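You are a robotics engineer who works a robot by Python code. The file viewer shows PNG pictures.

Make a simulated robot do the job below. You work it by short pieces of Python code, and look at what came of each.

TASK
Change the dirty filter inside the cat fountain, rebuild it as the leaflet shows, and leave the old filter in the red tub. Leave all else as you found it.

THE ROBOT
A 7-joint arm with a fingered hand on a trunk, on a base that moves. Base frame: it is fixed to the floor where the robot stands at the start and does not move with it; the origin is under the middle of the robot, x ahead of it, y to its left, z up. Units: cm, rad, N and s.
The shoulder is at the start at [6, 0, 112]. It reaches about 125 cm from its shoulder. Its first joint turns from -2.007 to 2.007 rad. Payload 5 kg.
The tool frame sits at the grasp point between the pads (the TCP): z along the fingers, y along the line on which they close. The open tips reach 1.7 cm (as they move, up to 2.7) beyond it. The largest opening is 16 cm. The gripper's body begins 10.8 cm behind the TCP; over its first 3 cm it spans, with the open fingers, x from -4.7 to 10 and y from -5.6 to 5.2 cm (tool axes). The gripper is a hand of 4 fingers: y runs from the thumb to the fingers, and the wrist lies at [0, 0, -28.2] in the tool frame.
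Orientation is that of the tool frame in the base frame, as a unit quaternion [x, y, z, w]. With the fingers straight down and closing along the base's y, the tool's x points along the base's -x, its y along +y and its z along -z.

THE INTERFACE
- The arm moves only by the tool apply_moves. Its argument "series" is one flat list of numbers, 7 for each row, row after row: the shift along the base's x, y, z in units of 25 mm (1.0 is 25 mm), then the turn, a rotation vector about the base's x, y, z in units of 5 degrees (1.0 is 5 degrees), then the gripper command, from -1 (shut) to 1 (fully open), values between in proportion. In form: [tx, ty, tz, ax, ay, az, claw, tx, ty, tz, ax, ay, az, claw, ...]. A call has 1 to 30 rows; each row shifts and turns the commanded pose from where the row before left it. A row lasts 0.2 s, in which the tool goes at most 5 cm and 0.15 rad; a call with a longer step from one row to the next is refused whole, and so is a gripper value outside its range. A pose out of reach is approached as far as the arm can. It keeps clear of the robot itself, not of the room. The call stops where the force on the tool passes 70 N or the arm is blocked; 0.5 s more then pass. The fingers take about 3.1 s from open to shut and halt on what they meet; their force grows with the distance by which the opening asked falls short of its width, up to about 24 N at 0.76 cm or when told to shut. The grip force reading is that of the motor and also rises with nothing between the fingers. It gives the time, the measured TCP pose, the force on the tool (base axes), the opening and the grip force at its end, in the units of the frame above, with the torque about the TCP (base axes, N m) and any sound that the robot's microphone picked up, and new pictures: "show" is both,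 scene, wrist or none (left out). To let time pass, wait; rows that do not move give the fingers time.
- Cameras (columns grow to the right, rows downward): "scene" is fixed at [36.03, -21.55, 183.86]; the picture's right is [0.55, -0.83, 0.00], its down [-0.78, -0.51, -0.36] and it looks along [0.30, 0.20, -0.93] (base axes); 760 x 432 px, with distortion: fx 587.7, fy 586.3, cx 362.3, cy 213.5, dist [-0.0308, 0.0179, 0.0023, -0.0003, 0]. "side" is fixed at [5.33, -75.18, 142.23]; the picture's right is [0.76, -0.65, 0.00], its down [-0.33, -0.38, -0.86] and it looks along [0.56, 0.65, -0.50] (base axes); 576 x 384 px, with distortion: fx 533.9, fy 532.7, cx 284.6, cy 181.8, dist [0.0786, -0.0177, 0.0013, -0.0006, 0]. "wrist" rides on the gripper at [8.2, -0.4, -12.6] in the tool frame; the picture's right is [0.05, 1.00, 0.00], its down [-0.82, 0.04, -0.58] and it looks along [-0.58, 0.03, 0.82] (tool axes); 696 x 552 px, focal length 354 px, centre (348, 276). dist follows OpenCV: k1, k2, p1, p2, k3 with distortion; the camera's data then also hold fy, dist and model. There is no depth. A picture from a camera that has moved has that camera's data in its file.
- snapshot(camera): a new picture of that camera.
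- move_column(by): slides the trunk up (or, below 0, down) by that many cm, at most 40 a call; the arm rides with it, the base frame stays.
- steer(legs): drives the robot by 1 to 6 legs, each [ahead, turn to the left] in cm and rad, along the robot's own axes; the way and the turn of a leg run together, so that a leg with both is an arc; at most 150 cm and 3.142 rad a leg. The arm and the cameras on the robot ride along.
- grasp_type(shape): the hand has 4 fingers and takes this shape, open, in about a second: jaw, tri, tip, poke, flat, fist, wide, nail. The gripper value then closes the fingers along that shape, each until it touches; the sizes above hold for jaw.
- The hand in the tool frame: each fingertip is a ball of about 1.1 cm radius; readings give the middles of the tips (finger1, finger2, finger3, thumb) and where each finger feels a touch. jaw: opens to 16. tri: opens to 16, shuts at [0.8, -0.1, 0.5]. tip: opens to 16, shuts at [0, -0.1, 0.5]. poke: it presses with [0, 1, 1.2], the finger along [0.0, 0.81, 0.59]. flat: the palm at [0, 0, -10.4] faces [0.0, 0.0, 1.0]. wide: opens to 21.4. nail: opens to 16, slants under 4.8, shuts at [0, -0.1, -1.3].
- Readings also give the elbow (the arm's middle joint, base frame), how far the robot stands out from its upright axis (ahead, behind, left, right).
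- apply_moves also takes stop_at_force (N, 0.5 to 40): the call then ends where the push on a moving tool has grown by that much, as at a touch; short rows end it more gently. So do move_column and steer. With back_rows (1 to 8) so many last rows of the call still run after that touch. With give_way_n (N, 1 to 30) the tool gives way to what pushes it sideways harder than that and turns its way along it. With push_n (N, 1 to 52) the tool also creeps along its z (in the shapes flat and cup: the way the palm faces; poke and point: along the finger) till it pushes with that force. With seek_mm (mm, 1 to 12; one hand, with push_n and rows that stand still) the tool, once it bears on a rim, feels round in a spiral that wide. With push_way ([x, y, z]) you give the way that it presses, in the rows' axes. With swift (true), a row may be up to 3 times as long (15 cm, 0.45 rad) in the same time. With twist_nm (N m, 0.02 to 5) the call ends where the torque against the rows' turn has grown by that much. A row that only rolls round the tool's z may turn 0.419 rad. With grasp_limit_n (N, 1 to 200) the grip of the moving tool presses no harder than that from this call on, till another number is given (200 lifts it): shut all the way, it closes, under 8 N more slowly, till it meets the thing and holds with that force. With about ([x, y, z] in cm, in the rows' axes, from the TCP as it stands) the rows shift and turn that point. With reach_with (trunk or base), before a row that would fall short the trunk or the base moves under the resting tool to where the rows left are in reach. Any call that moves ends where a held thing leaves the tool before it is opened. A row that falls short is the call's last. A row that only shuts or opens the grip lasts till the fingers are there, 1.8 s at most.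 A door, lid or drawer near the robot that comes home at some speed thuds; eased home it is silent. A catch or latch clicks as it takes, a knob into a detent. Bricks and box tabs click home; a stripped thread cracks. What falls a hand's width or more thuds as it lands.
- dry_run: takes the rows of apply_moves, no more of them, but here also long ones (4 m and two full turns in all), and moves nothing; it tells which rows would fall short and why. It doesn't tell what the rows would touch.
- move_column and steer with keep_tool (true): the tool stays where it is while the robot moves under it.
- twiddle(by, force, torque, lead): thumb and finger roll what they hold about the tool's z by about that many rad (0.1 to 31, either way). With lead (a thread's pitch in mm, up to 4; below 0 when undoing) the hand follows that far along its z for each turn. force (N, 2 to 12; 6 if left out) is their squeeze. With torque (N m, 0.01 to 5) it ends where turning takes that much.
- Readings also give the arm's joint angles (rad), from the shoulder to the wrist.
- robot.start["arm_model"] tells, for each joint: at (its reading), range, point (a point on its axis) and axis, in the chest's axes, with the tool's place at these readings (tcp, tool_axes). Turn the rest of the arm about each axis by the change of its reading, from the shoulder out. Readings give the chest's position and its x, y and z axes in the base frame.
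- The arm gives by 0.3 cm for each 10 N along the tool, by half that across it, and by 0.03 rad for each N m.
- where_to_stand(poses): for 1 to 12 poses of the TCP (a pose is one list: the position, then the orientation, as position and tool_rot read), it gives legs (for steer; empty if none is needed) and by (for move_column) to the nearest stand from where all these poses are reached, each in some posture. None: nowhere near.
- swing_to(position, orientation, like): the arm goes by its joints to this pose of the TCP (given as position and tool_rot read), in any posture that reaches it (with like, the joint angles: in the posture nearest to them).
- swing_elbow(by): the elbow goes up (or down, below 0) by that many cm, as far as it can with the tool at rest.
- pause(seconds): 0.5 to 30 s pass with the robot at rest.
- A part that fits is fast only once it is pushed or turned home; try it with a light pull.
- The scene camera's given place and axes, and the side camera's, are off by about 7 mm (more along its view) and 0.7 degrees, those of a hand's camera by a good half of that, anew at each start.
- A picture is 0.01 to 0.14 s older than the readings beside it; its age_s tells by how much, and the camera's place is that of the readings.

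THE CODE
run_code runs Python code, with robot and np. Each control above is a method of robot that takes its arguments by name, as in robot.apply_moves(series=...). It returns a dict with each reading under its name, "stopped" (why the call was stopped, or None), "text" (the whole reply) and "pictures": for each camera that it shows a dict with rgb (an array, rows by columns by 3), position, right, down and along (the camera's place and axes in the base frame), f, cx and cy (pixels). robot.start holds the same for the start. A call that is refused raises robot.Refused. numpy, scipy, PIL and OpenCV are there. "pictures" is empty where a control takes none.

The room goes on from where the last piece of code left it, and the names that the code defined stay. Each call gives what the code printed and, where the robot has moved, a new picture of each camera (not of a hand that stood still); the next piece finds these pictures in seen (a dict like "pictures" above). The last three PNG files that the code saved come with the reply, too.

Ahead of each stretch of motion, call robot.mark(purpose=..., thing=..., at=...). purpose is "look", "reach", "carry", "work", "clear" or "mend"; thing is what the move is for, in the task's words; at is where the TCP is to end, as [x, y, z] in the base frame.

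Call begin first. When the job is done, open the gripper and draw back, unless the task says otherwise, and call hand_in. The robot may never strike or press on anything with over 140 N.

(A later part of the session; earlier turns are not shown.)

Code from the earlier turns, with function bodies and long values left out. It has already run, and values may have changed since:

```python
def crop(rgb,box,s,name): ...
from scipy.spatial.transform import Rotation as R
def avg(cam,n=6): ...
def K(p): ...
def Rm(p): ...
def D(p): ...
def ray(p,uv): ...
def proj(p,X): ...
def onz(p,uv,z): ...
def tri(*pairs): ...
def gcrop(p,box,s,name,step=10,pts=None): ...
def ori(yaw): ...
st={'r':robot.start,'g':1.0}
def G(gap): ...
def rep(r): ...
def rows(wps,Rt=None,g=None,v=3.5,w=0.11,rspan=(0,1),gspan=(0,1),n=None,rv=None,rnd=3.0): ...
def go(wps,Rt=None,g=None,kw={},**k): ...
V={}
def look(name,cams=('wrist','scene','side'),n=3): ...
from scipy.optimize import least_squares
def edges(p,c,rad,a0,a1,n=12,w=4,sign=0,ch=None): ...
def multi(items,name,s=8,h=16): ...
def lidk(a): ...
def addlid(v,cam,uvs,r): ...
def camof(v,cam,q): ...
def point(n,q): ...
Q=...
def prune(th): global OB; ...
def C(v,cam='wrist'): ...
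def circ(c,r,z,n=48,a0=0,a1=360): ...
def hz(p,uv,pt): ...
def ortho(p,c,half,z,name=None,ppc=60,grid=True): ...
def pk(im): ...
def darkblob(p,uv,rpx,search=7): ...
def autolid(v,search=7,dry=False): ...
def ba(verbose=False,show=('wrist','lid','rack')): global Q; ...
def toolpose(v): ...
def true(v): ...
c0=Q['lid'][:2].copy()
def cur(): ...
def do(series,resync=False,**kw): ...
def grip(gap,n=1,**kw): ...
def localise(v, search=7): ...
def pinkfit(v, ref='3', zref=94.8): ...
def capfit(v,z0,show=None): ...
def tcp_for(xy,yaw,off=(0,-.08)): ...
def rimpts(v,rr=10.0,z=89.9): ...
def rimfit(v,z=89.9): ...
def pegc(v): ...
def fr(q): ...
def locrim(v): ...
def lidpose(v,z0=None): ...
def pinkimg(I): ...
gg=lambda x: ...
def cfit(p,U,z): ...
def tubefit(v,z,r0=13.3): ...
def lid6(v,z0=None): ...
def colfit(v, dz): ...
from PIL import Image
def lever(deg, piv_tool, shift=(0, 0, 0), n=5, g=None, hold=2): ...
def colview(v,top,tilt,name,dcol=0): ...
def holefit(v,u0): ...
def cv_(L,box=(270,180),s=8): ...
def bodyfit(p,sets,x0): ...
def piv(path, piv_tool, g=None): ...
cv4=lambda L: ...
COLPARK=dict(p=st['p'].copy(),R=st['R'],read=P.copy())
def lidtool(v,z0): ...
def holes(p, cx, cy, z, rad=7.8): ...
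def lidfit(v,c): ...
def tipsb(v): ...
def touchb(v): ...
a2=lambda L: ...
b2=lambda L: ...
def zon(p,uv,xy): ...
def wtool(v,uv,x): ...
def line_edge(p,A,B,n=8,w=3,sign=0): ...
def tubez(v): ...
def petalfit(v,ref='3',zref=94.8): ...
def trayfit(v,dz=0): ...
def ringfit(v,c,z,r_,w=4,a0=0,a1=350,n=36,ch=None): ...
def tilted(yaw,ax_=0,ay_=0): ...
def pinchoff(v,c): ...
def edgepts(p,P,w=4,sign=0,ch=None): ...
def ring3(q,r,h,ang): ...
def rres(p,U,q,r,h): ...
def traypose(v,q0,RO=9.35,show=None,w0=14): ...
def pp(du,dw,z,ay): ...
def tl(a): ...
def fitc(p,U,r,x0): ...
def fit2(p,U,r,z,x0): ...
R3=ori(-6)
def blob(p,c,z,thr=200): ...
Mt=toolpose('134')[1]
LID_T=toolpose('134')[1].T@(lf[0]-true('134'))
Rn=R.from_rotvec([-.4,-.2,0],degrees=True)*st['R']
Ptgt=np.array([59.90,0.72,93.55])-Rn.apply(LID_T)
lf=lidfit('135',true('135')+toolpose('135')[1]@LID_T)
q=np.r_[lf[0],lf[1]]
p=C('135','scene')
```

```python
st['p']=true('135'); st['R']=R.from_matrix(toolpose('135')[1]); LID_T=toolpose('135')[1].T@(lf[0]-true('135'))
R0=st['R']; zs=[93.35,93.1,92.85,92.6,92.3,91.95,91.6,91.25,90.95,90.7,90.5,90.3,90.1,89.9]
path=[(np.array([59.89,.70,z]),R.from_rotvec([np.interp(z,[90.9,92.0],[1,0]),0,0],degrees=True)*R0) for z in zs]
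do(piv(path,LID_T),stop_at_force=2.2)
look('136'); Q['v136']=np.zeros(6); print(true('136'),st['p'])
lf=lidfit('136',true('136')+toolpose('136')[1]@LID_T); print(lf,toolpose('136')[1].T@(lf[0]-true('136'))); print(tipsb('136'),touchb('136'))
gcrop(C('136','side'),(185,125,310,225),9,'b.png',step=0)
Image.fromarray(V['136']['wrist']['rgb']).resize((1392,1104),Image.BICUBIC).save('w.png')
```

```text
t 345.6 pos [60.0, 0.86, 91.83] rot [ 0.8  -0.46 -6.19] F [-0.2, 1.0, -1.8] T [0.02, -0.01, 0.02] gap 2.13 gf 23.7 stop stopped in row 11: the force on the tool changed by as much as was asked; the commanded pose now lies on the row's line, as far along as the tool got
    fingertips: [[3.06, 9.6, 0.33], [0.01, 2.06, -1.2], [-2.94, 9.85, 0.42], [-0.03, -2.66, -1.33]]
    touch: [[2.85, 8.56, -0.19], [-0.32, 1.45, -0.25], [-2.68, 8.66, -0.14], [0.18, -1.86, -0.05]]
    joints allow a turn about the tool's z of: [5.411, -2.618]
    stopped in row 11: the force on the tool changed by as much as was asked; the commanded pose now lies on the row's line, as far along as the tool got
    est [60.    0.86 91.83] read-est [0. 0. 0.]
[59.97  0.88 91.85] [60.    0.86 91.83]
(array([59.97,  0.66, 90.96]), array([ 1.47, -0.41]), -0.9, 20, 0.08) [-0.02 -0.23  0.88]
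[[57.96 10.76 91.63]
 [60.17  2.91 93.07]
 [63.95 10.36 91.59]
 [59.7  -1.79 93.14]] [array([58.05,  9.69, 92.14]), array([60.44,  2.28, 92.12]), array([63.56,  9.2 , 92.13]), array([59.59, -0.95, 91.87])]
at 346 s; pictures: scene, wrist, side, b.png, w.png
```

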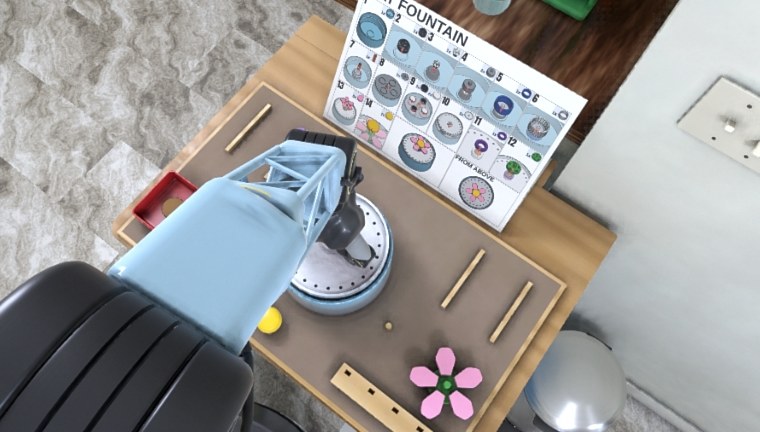

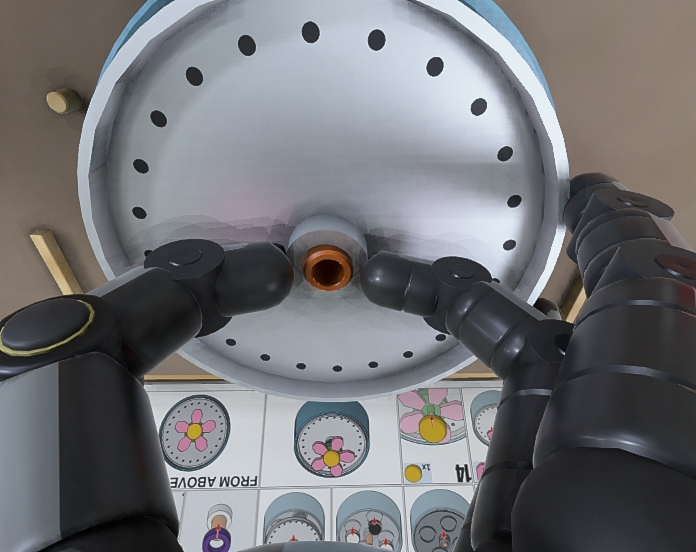

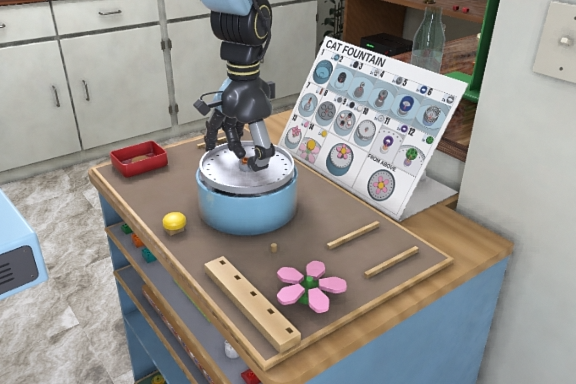

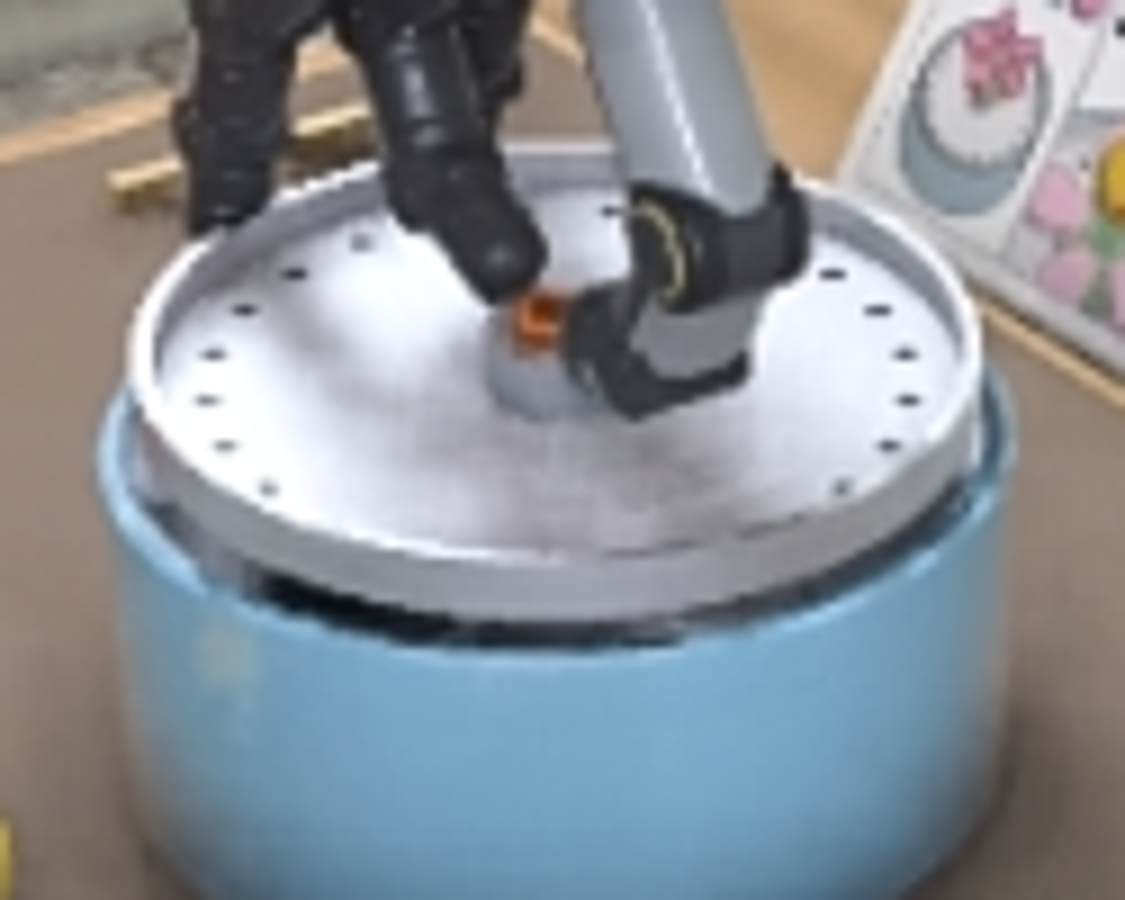

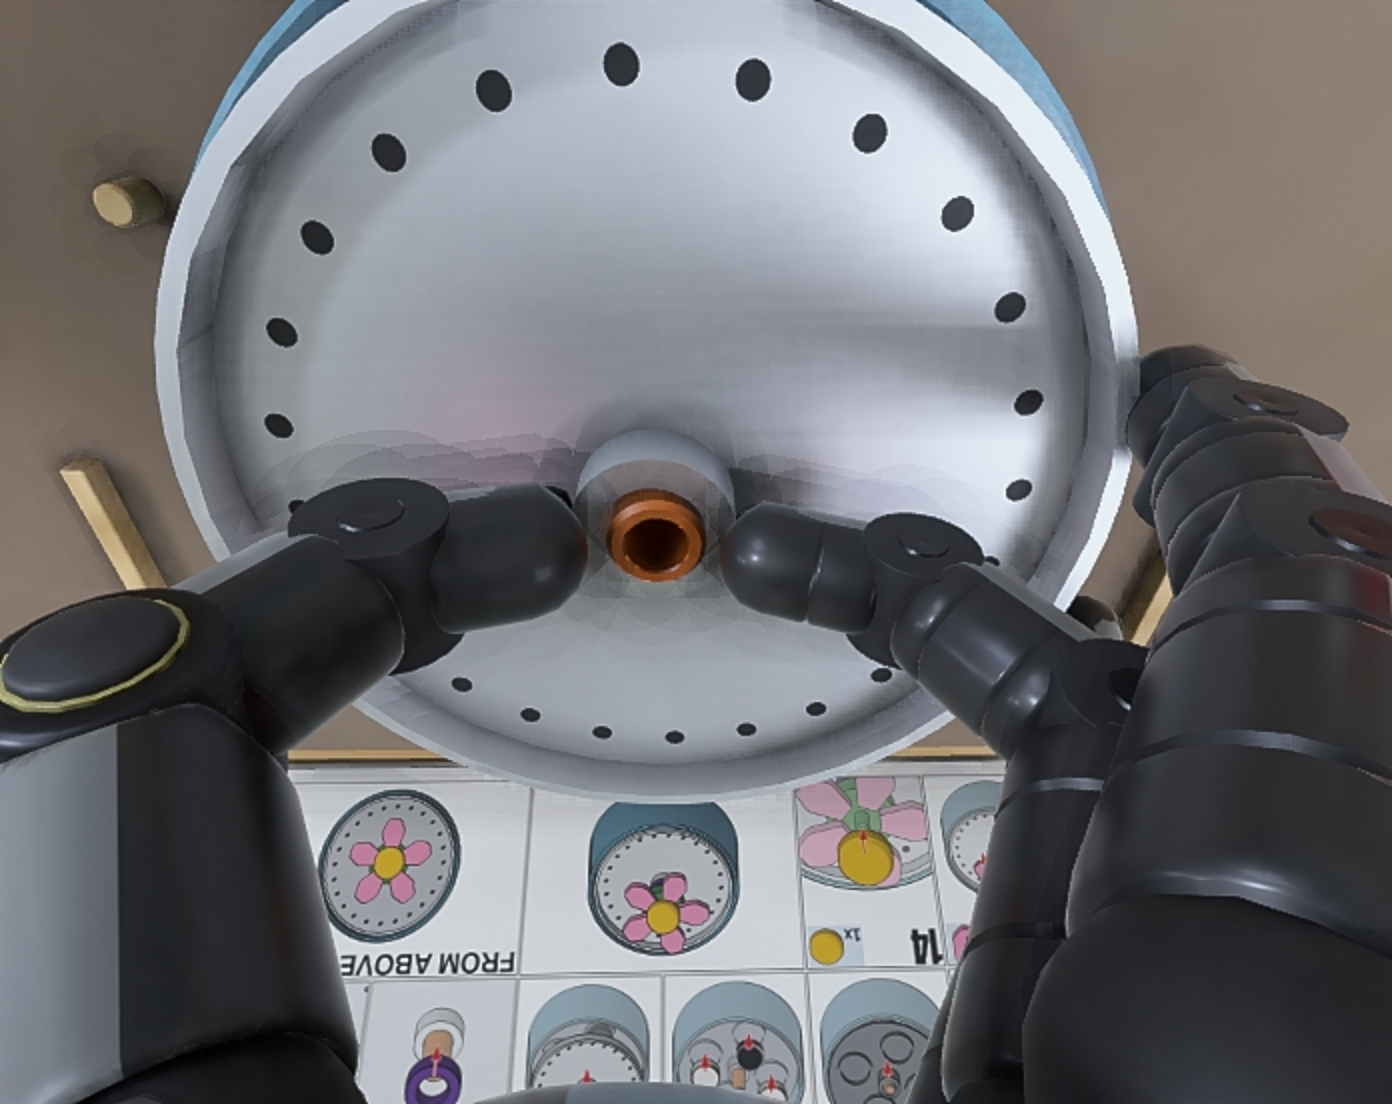

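```python
s=[-.04/2.5,.06/2.5,-.15/2.5,0,0,0,-1]+[0,0,-.17/2.5,0,0,0,-1]*6
do(s,stop_at_force=3.0)
look('137'); Q['v137']=np.zeros(6); print(true('137'),st['p'])
lf=lidfit('137',true('137')+toolpose('137')[1]@LID_T); print(lf,toolpose('137')[1].T@(lf[0]-true('137'))); print(tipsb('137'),touchb('137'))
gcrop(C('137','side'),(185,125,310,225),9,'b.png',step=0)
```

```text
t 347.8 pos [59.91, 1.03, 90.85] rot [ 1.03 -0.23 -6.07] F [0.8, -0.1, 0.5] T [0.12, 0.03, -0.01] gap 2.12 gf 24.0 stop stopped in row 7: the force on the tool changed by as much as was asked; the commanded pose now lies on the row's line, as far along as the tool got
    fingertips: [[3.06, 9.6, 0.33], [0.01, 2.06, -1.2], [-2.94, 9.85, 0.42], [-0.03, -2.66, -1.33]]
    touch: [[2.86, 8.99, 0.48], [-0.31, 1.42, -0.16], [-2.83, 9.22, 0.68], [0.14, -1.95, 0.06]]
    joints allow a turn about the tool's z of: [5.411, -2.618]
    stopped in row 7: the force on the tool changed by as much as was asked; the commanded pose now lies on the row's line, as far along as the tool got
    est [59.91  1.03 90.85] read-est [0. 0. 0.]
[59.91  1.   90.86] [59.91  1.03 90.85]
(array([59.91,  0.78, 89.98]), array([ 1.75, -0.31]), -0.9, 20, 0.06) [-0.02 -0.23  0.88]
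[[57.89 10.88 90.69]
 [60.11  3.03 92.09]
 [63.88 10.49 90.63]
 [59.64 -1.67 92.14]] [array([58.02, 10.25, 90.53]), array([60.36,  2.38, 91.04]), array([63.71,  9.88, 90.36]), array([59.56, -0.92, 90.76])]
at 348 s; pictures: scene, wrist, side, b.png
```

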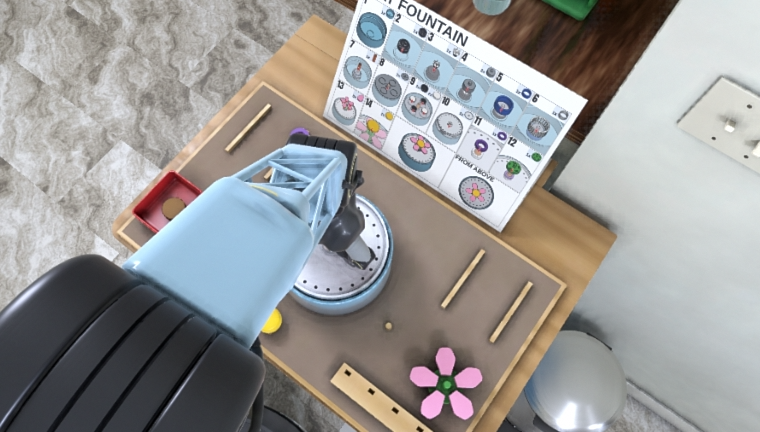

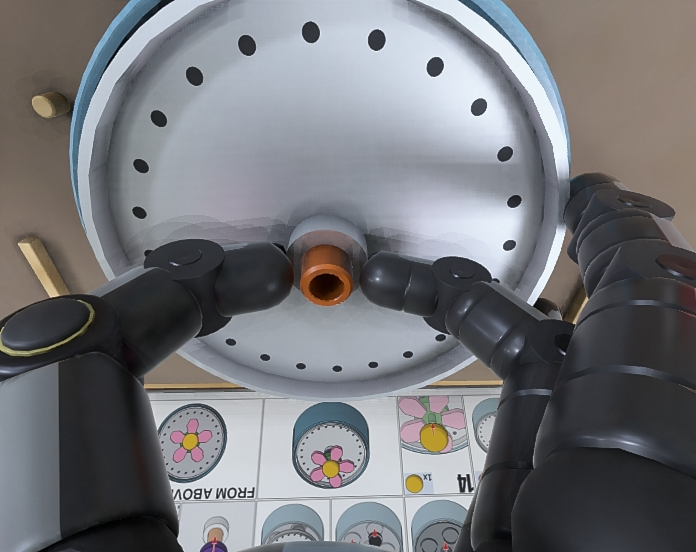

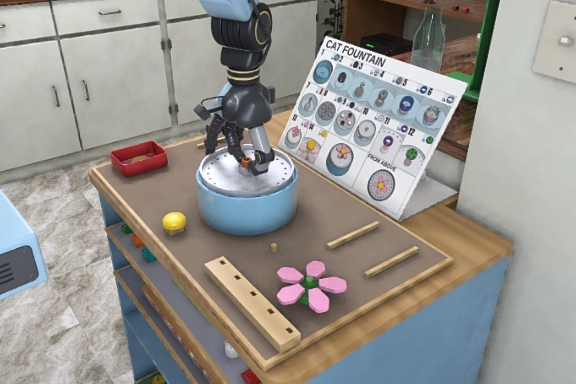

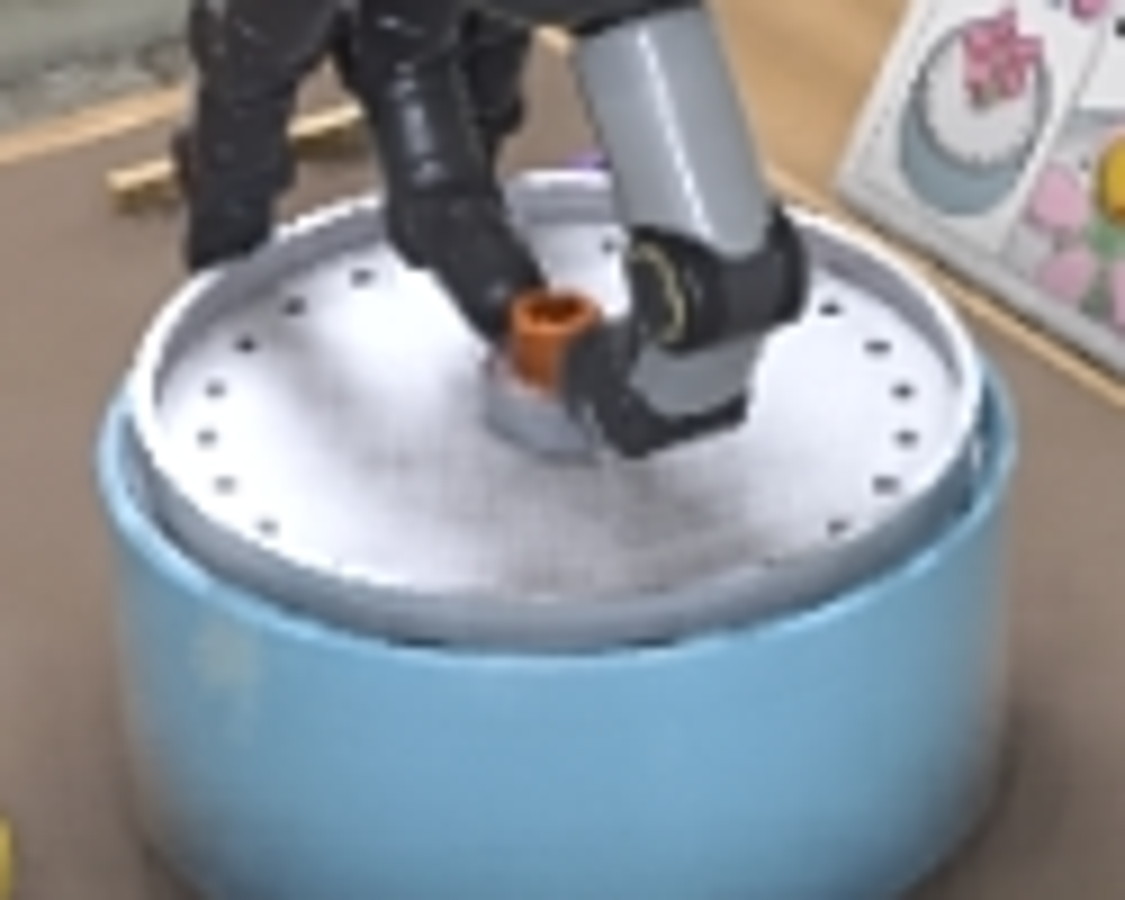

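```python
robot.mark(purpose='clear',thing='lid',at=[59.9,1.0,94.5])
do([0,0,0,0,0,0,G(3.9)])
look('138',cams=('wrist',),n=1); Q['v138']=np.zeros(6); print(locrim('138'))
lf=lidfit('138',[59.9,.72,89.05]); print(lf,tubefit('138',92.7))
print(COLPARK)
Image.fromarray(V['138']['wrist']['rgb']).resize((1392,1104),Image.BICUBIC).save('w.png')
```

```text
t 349.5 pos [59.92, 1.03, 90.84] rot [ 0.8  -0.34 -6.19] F [-0.1, -0.8, -0.1] T [0.03, -0.01, 0.0] gap 3.79 gf 0.0 stop None
    mean force: [-0.07, 0.06, -0.05]
    fingertips: [[3.0, 12.4, -1.45], [-0.01, 3.04, -1.06], [-3.01, 12.39, -1.41], [0.02, -3.14, -1.32]]
    joints allow a turn about the tool's z of: [5.411, -2.618]
    est [59.91  1.03 90.85] read-est [ 0.01  0.   -0.01]
[59.92  0.94 90.92]
(array([59.9 ,  0.74, 89.05]), array([0.03, 0.3 ]), -1.8, 20, 0.04) (array([59.87,  0.71, 92.76]), array([59.92,  0.7 ,  0.64]))
{'p': array([76.34, 19.67, 83.33]), 'R': Rotation.from_matrix(array([[-1.  ,  0.07, -0.  ],
                            [ 0.07,  1.  ,  0.02],
                            [ 0.  ,  0.02, -1.  ]])), 'read': array([76.33, 19.71, 83.29])}
at 349 s; pictures: scene, wrist, side, w.png
```

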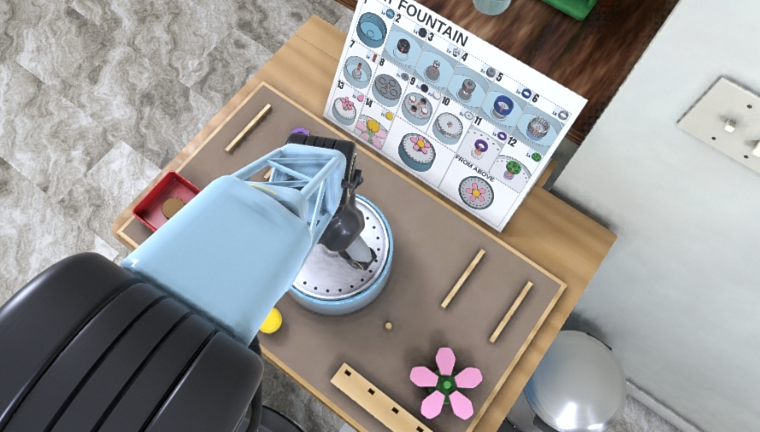

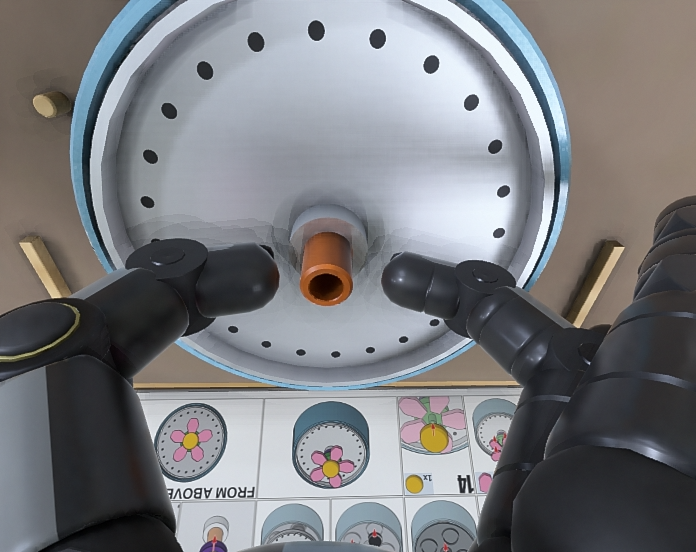

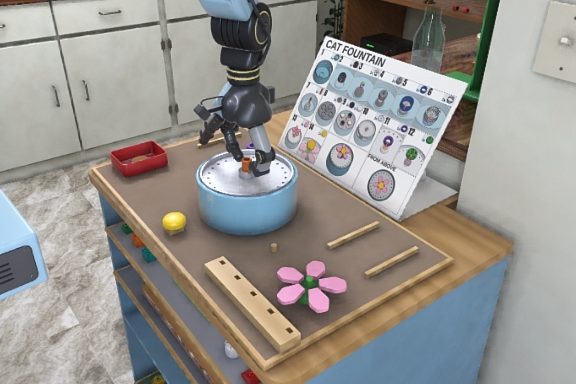

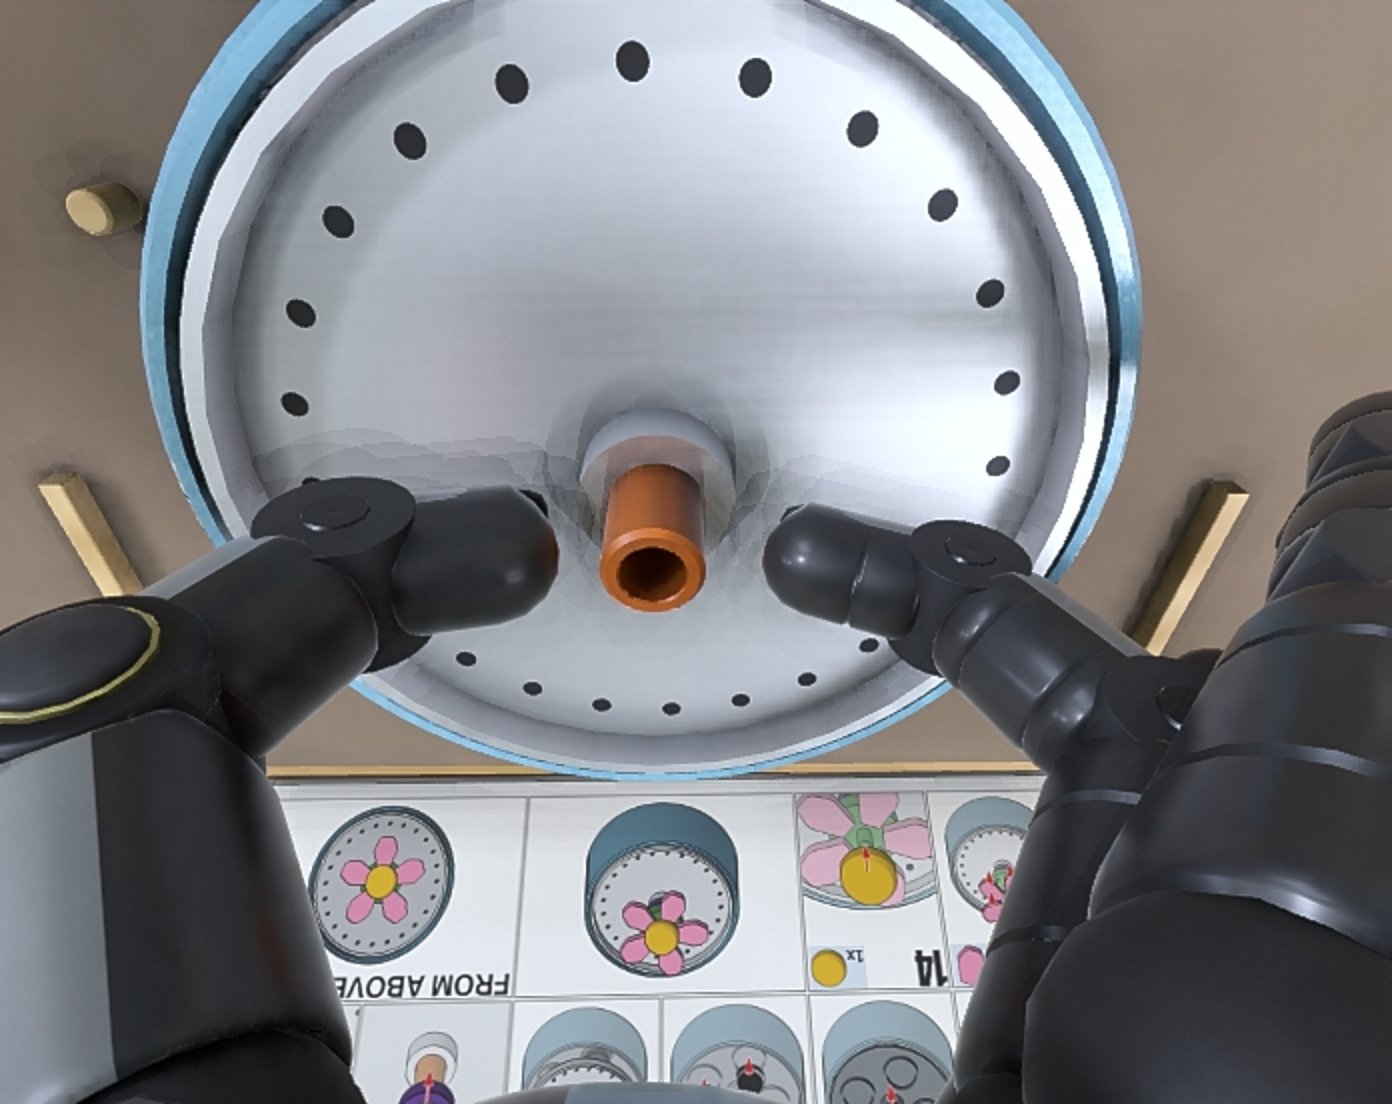

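```python
st['p']=true('138'); st['R']=R.from_matrix(toolpose('138')[1]); CC=np.array([76.47,20.18]); PC=np.r_[tcp_for(CC,-6,(0,-.12)),84.2]
robot.mark(purpose='reach',thing='purple collar',at=[float(PC[0]),float(PC[1]),82.65])
go([(59.92,.94,95.0),(70,13,93.5),(PC[0],PC[1],89),PC],R3,G(4.25),v=3.4,rnd=2.5,gspan=(.1,.6))
look('139'); Q['v139']=np.zeros(6); print(true('139'),st['p'])
p=C('139'); f,U=ringfit('139',CC,83.09,1.12,w=6); print('hole',f); f2,U2=ringfit('139',f[:2],83.09,1.86,w=4,a0=-50,a1=50); print('outer far',f2)
gcrop(p,(220,160,440,330),6,'w.png',step=0,pts=np.r_[U,U2,proj(p,circ(f[:2],1.86,83.09,49))])
```

```text
t 352.8 pos [76.5, 20.44, 84.14] rot [ 0.    0.46 -5.96] F [0.1, 0.2, -0.1] T [0.02, 0.04, -0.02] gap 4.06 gf 0.0 stop None
    fingertips: [[3.06, 12.38, -1.53], [-0.06, 3.04, -1.11], [-2.98, 12.47, -1.44], [-0.01, -3.38, -1.36]]
    joints allow a turn about the tool's z of: [4.887, -2.618]
    est [76.48 20.3  84.2 ] read-est [ 0.02  0.14 -0.06]
[76.54 20.37 84.06] [76.48 20.3  84.2 ]
hole [76.39 20.14  1.04]
outer far [76.41 20.16  1.89]
at 353 s; pictures: scene, wrist, side, w.png
```

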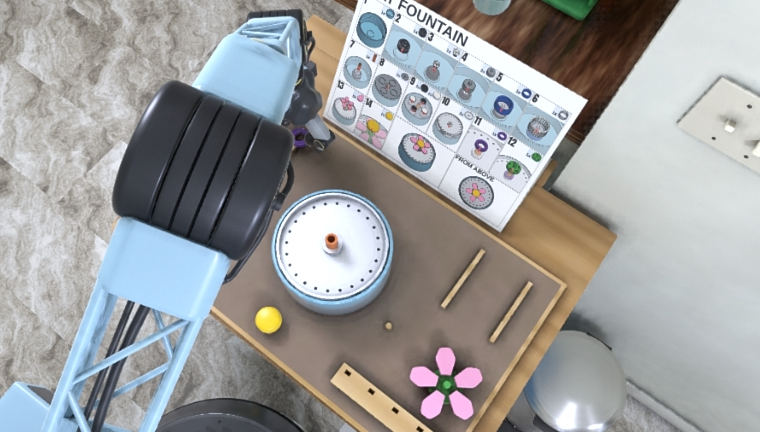

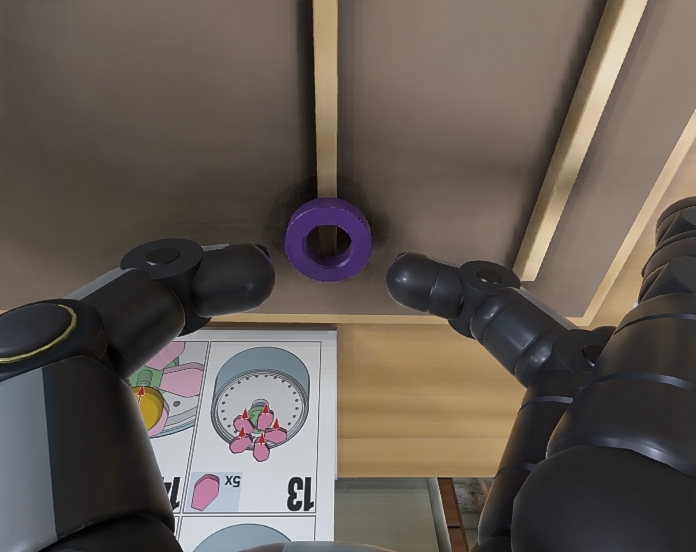

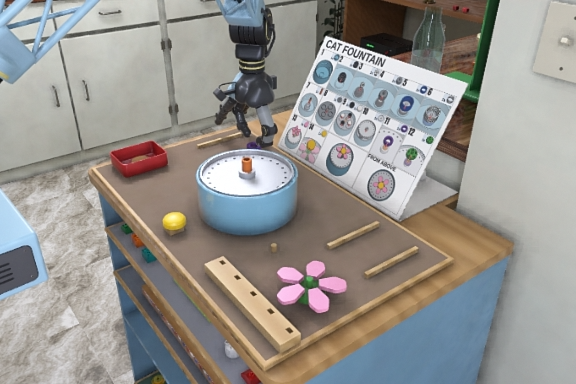

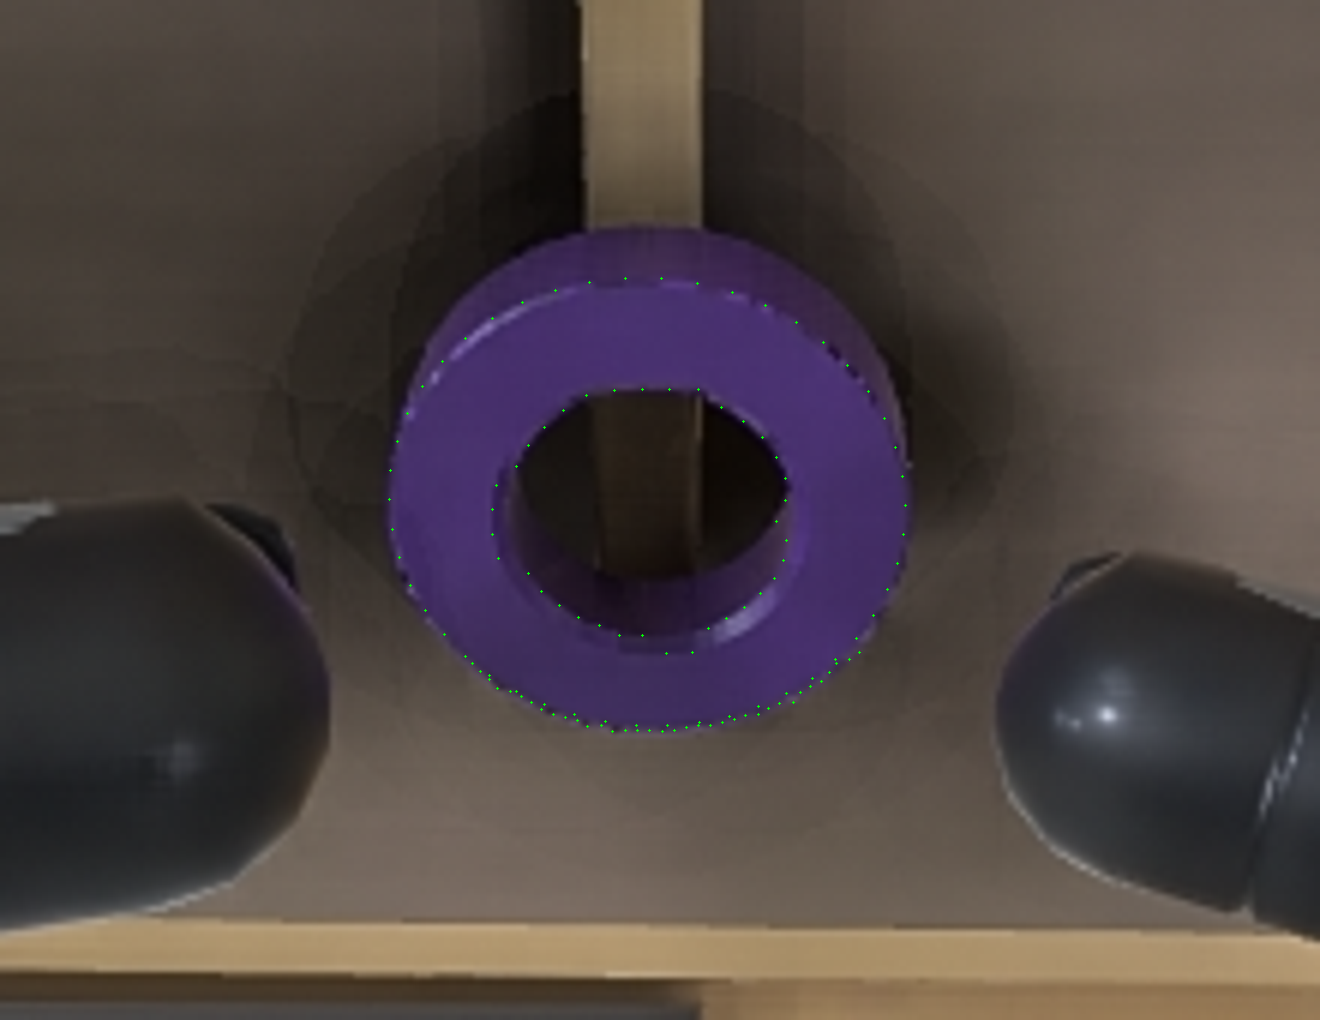

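```python
st['p']=true('139'); PC=np.r_[tcp_for((76.42,20.16),-6,(0,-.15)),82.66]
go([PC],None,G(3.95),n=4)
do([0,0,0,0,0,0,-1, 0,0,.3/2.5,0,0,0,-1,0,0,.6/2.5,0,0,0,-1,0,0,.5/2.5,0,0,0,-1])
robot.mark(purpose='carry',thing='purple collar',at=[59.9,0.9,91.0])
look('140'); Q['v140']=np.zeros(6); print(true('140'),st['p']); print(V['140']['r']['touch'])
p=C('140'); gcrop(p,(220,160,440,330),6,'w.png',step=0)
gcrop(C('140','side'),(205,95,295,165),12,'a.png',step=0)
```

```text
t 354.0 pos [76.39, 20.26, 82.68] rot [ 0.    0.34 -6.19] F [0.3, -0.3, -0.1] T [0.02, 0.01, -0.03] gap 3.94 gf 0.2 stop None
    fingertips: [[3.06, 12.38, -1.53], [-0.06, 3.04, -1.11], [-2.98, 12.47, -1.44], [-0.03, -3.32, -1.33]]
    joints allow a turn about the tool's z of: [4.887, -2.618]
    est [76.44 20.31 82.66] read-est [-0.05 -0.05  0.02]
t 356.2 pos [76.25, 20.18, 84.23] rot [ 0.    0.34 -6.07] F [-0.2, -0.1, -0.3] T [-0.01, -0.02, -0.01] gap 2.51 gf 24.0 stop None
    fingertips: [[3.07, 9.59, 0.36], [0.04, 2.31, -1.21], [-3.02, 9.54, 0.41], [-0.01, -2.82, -1.25]]
    touch: [-, [-0.19, 1.62, -0.2], -, [-0.09, -2.04, -0.05]]
    joints allow a turn about the tool's z of: [4.887, -2.618]
    est [76.44 20.31 84.06] read-est [-0.19 -0.13  0.17]
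[76.28 20.24 84.18] [76.44 20.31 84.06]
[None, [-0.19, 1.62, -0.2], None, [-0.09, -2.04, -0.05]]
at 356 s; pictures: scene, wrist, side, w.png, a.png
```

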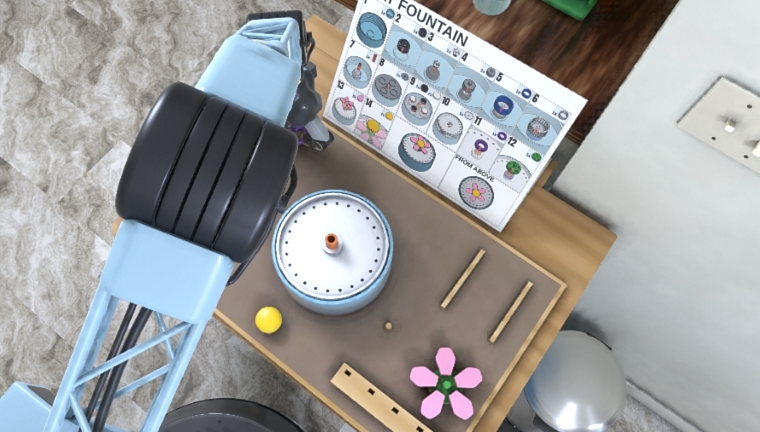

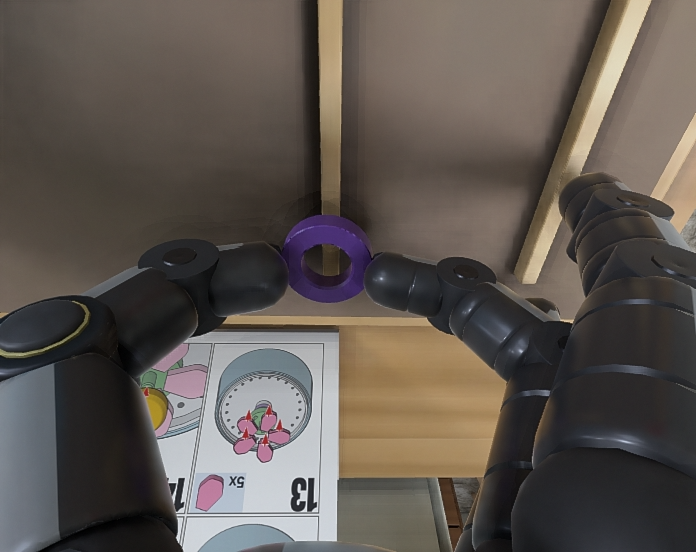

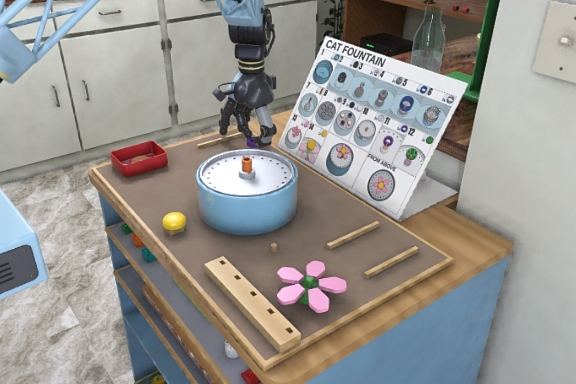

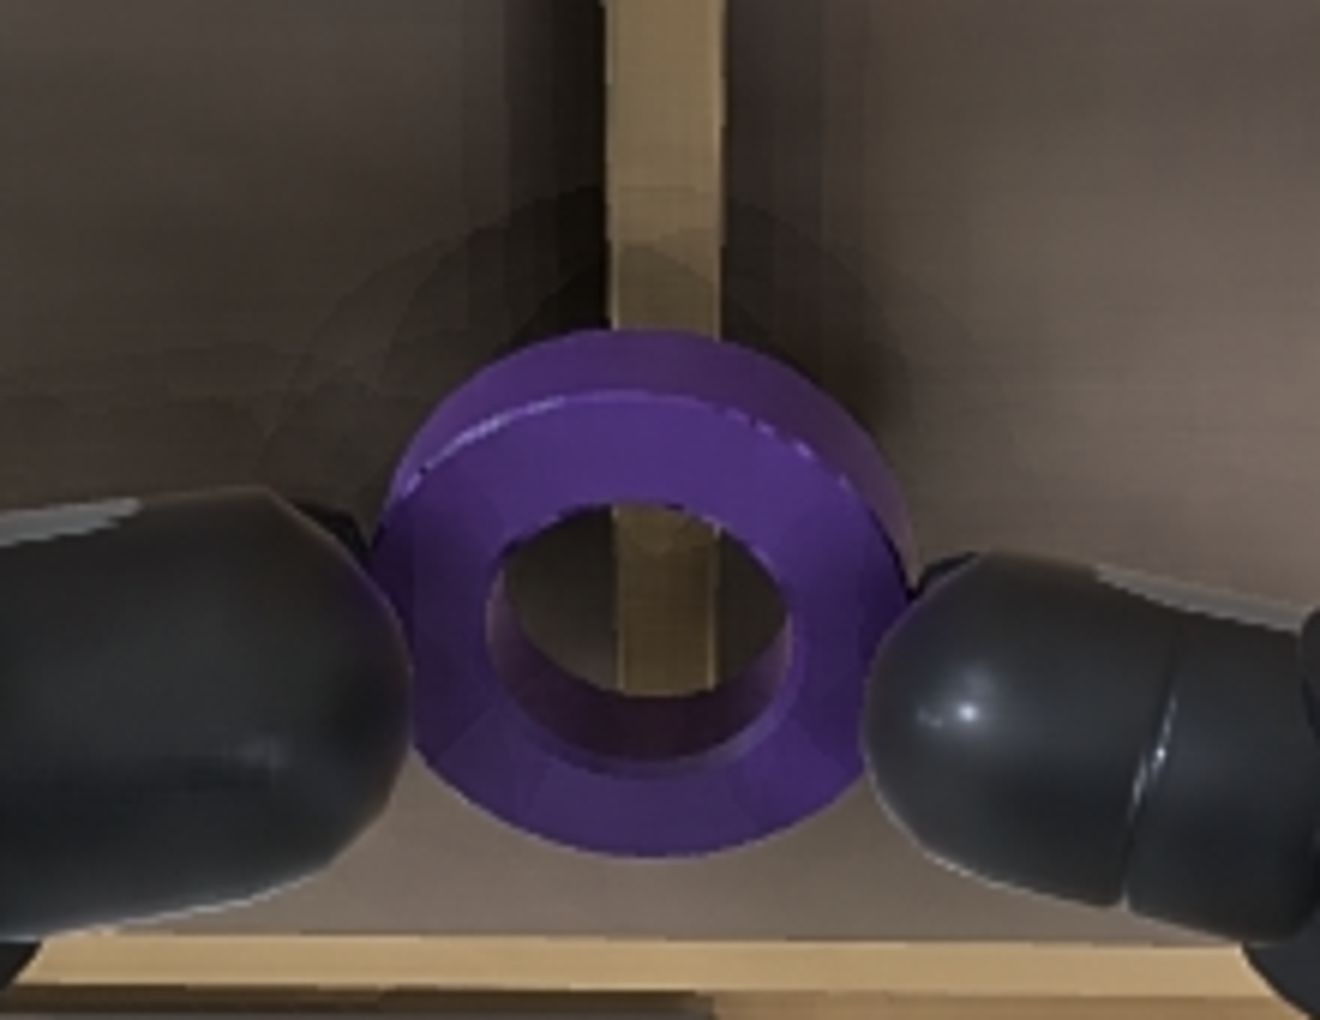

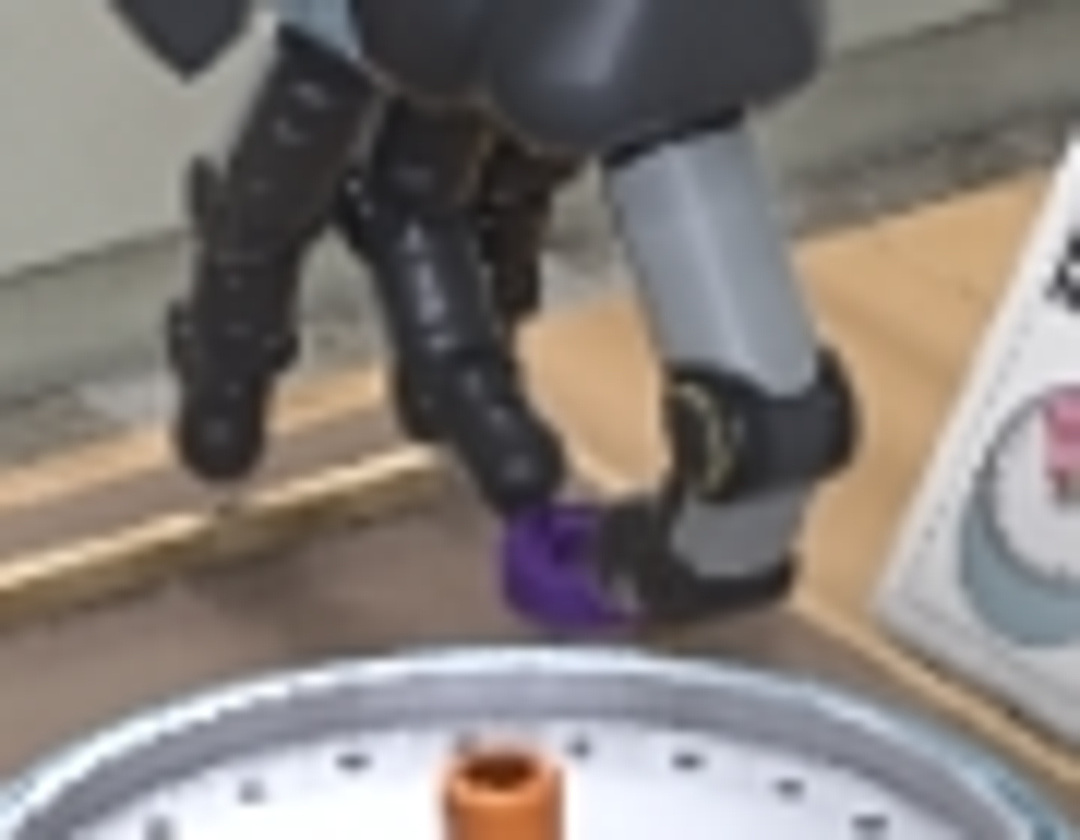

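```python
def collarpose(v,q0,show=None):
    p=C(v); q=np.array(q0,float)
    sets=[(1.86,0,np.r_[np.arange(-42,40,5)]),(1.86,0,np.arange(125,225,6)),(1.86,-.95,np.arange(135,215,6)),(1.05,-.03,np.arange(120,235,8)),(1.04,-.92,np.arange(-45,35,8))]
    for w in (4,2.5):
        Us=[edgepts(p,ring3(q,r,h,a),w if i!=1 else 2,ch=proj(p,q[:3]+[0,0,h])[0]) for i,(r,h,a) in enumerate(sets)]
        s=least_squares(lambda q:np.concatenate([rres(p,U,q,r,h) for U,(r,h,a) in zip(Us,sets)]+[q[3:]*.002]),q,loss='soft_l1',f_scale=.02); q=s.x
    if show: gcrop(p,(250,180,410,330),7,show,step=0,pts=np.concatenate(Us+[proj(p,ring3(q,1.86,0,np.arange(0,360,15)))]))
    return q,np.median(np.abs(s.fun))
Mt=toolpose('140')[1]; q,e=collarpose('140',np.r_[true('140')+Mt@np.array([0,-.2,-.25]),0,0],show='w.png'); COL_T=Mt.T@(q[:3]-true('140')); print(q,e,COL_T)
```

```text
[76.29 19.98 84.58  2.12 -1.68] 0.010348380508210298 [-0.04 -0.26 -0.39]
at 356 s; pictures: w.png
```

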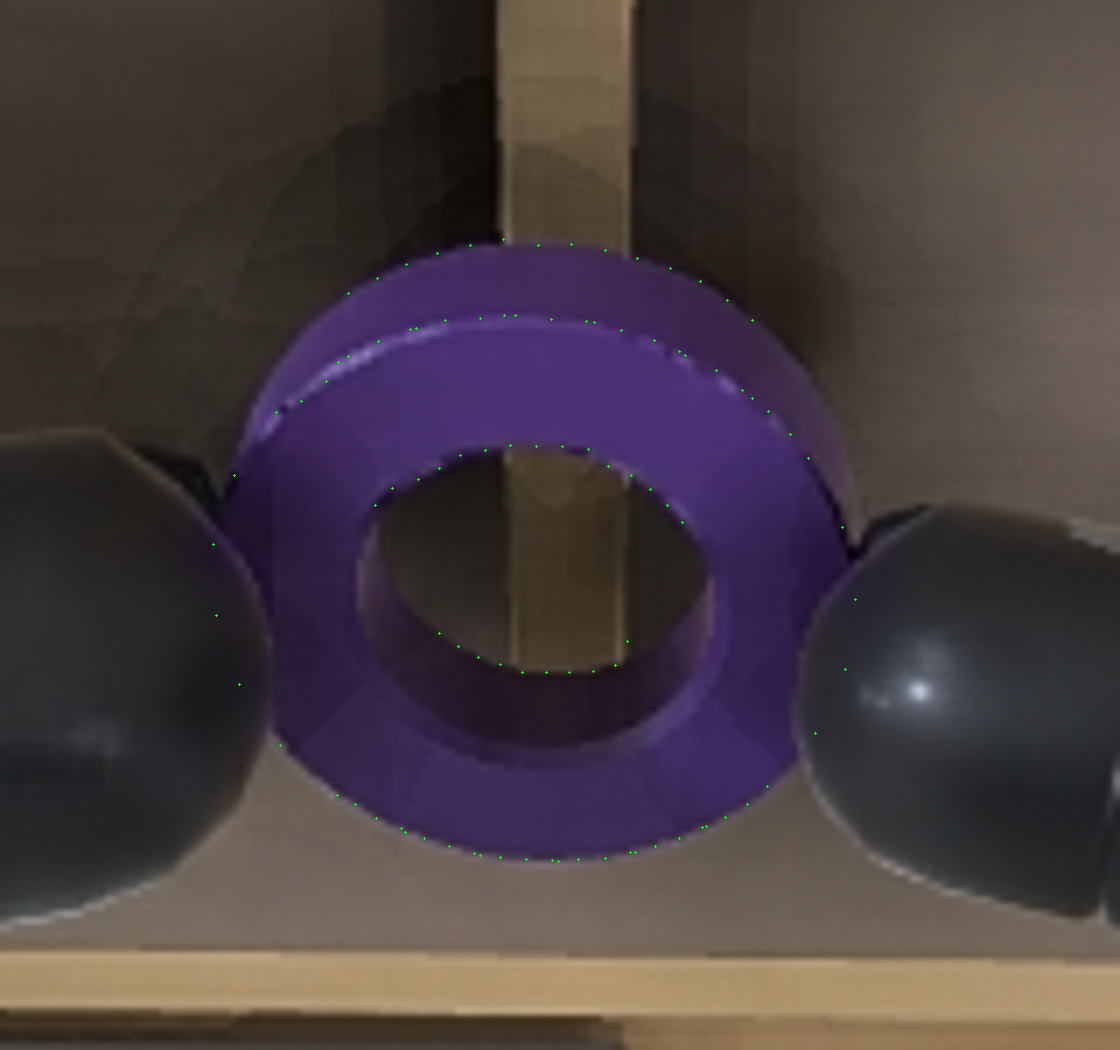

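```python
st['p']=true('140'); st['R']=R.from_matrix(toolpose('140')[1])
Rn=R.from_rotvec([-.3,1.0,0],degrees=True)*st['R']
Ptgt=np.array([59.89,0.71,94.25])-Rn.apply(COL_T); print(Ptgt)
go([(76.2,20.1,90.5),(69,11.5,95.3),(Ptgt[0],Ptgt[1],95.3),Ptgt],Rn,None,v=3.0,rnd=3)
look('141'); print(locrim('141'),st['p'])
Mt=toolpose('141')[1]; q,e=collarpose('141',np.r_[true('141')+Mt@COL_T,1.8,-.7]); print(q,e,Mt.T@(q[:3]-true('141')))
print(lidfit('141',[59.9,.72,89.05]))
p=C('141'); gcrop(p,(270,200,390,320),9,'w.png',step=10,pts=np.r_[proj(p,circ((59.89,.71),.84,92.74,49)),proj(p,circ((59.89,.71),.63,92.74,49))])
gcrop(C('141','side'),(215,125,280,185),15,'a.png',step=0)
```

```text
[59.87  0.97 93.86]
t 359.6 pos [59.77, 1.03, 93.78] rot [-0.34  1.26 -5.96] F [0.2, 0.2, -0.1] T [-0.02, 0.01, 0.02] gap 2.43 gf 23.7 stop None
    fingertips: [[2.97, 9.5, 0.37], [0.01, 2.39, -1.03], [-2.97, 9.39, 0.39], [0.1, -2.81, -1.3]]
    touch: [-, [-0.14, 1.74, -0.01], -, [-0.13, -1.91, -0.07]]
    joints allow a turn about the tool's z of: [5.411, -2.618]
    est [59.87  0.97 93.86] read-est [-0.1   0.06 -0.08]
[59.85  0.96 93.86] [59.87  0.97 93.86]
[59.89  0.85 94.23 -0.95  0.79] 0.012103613734490537 [-0.04 -0.11 -0.37]
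(array([59.9 ,  0.75, 89.03]), array([-0.09,  0.01]), -1.7, 20, 0.07)
at 360 s; pictures: scene, wrist, side, w.png, a.png
```

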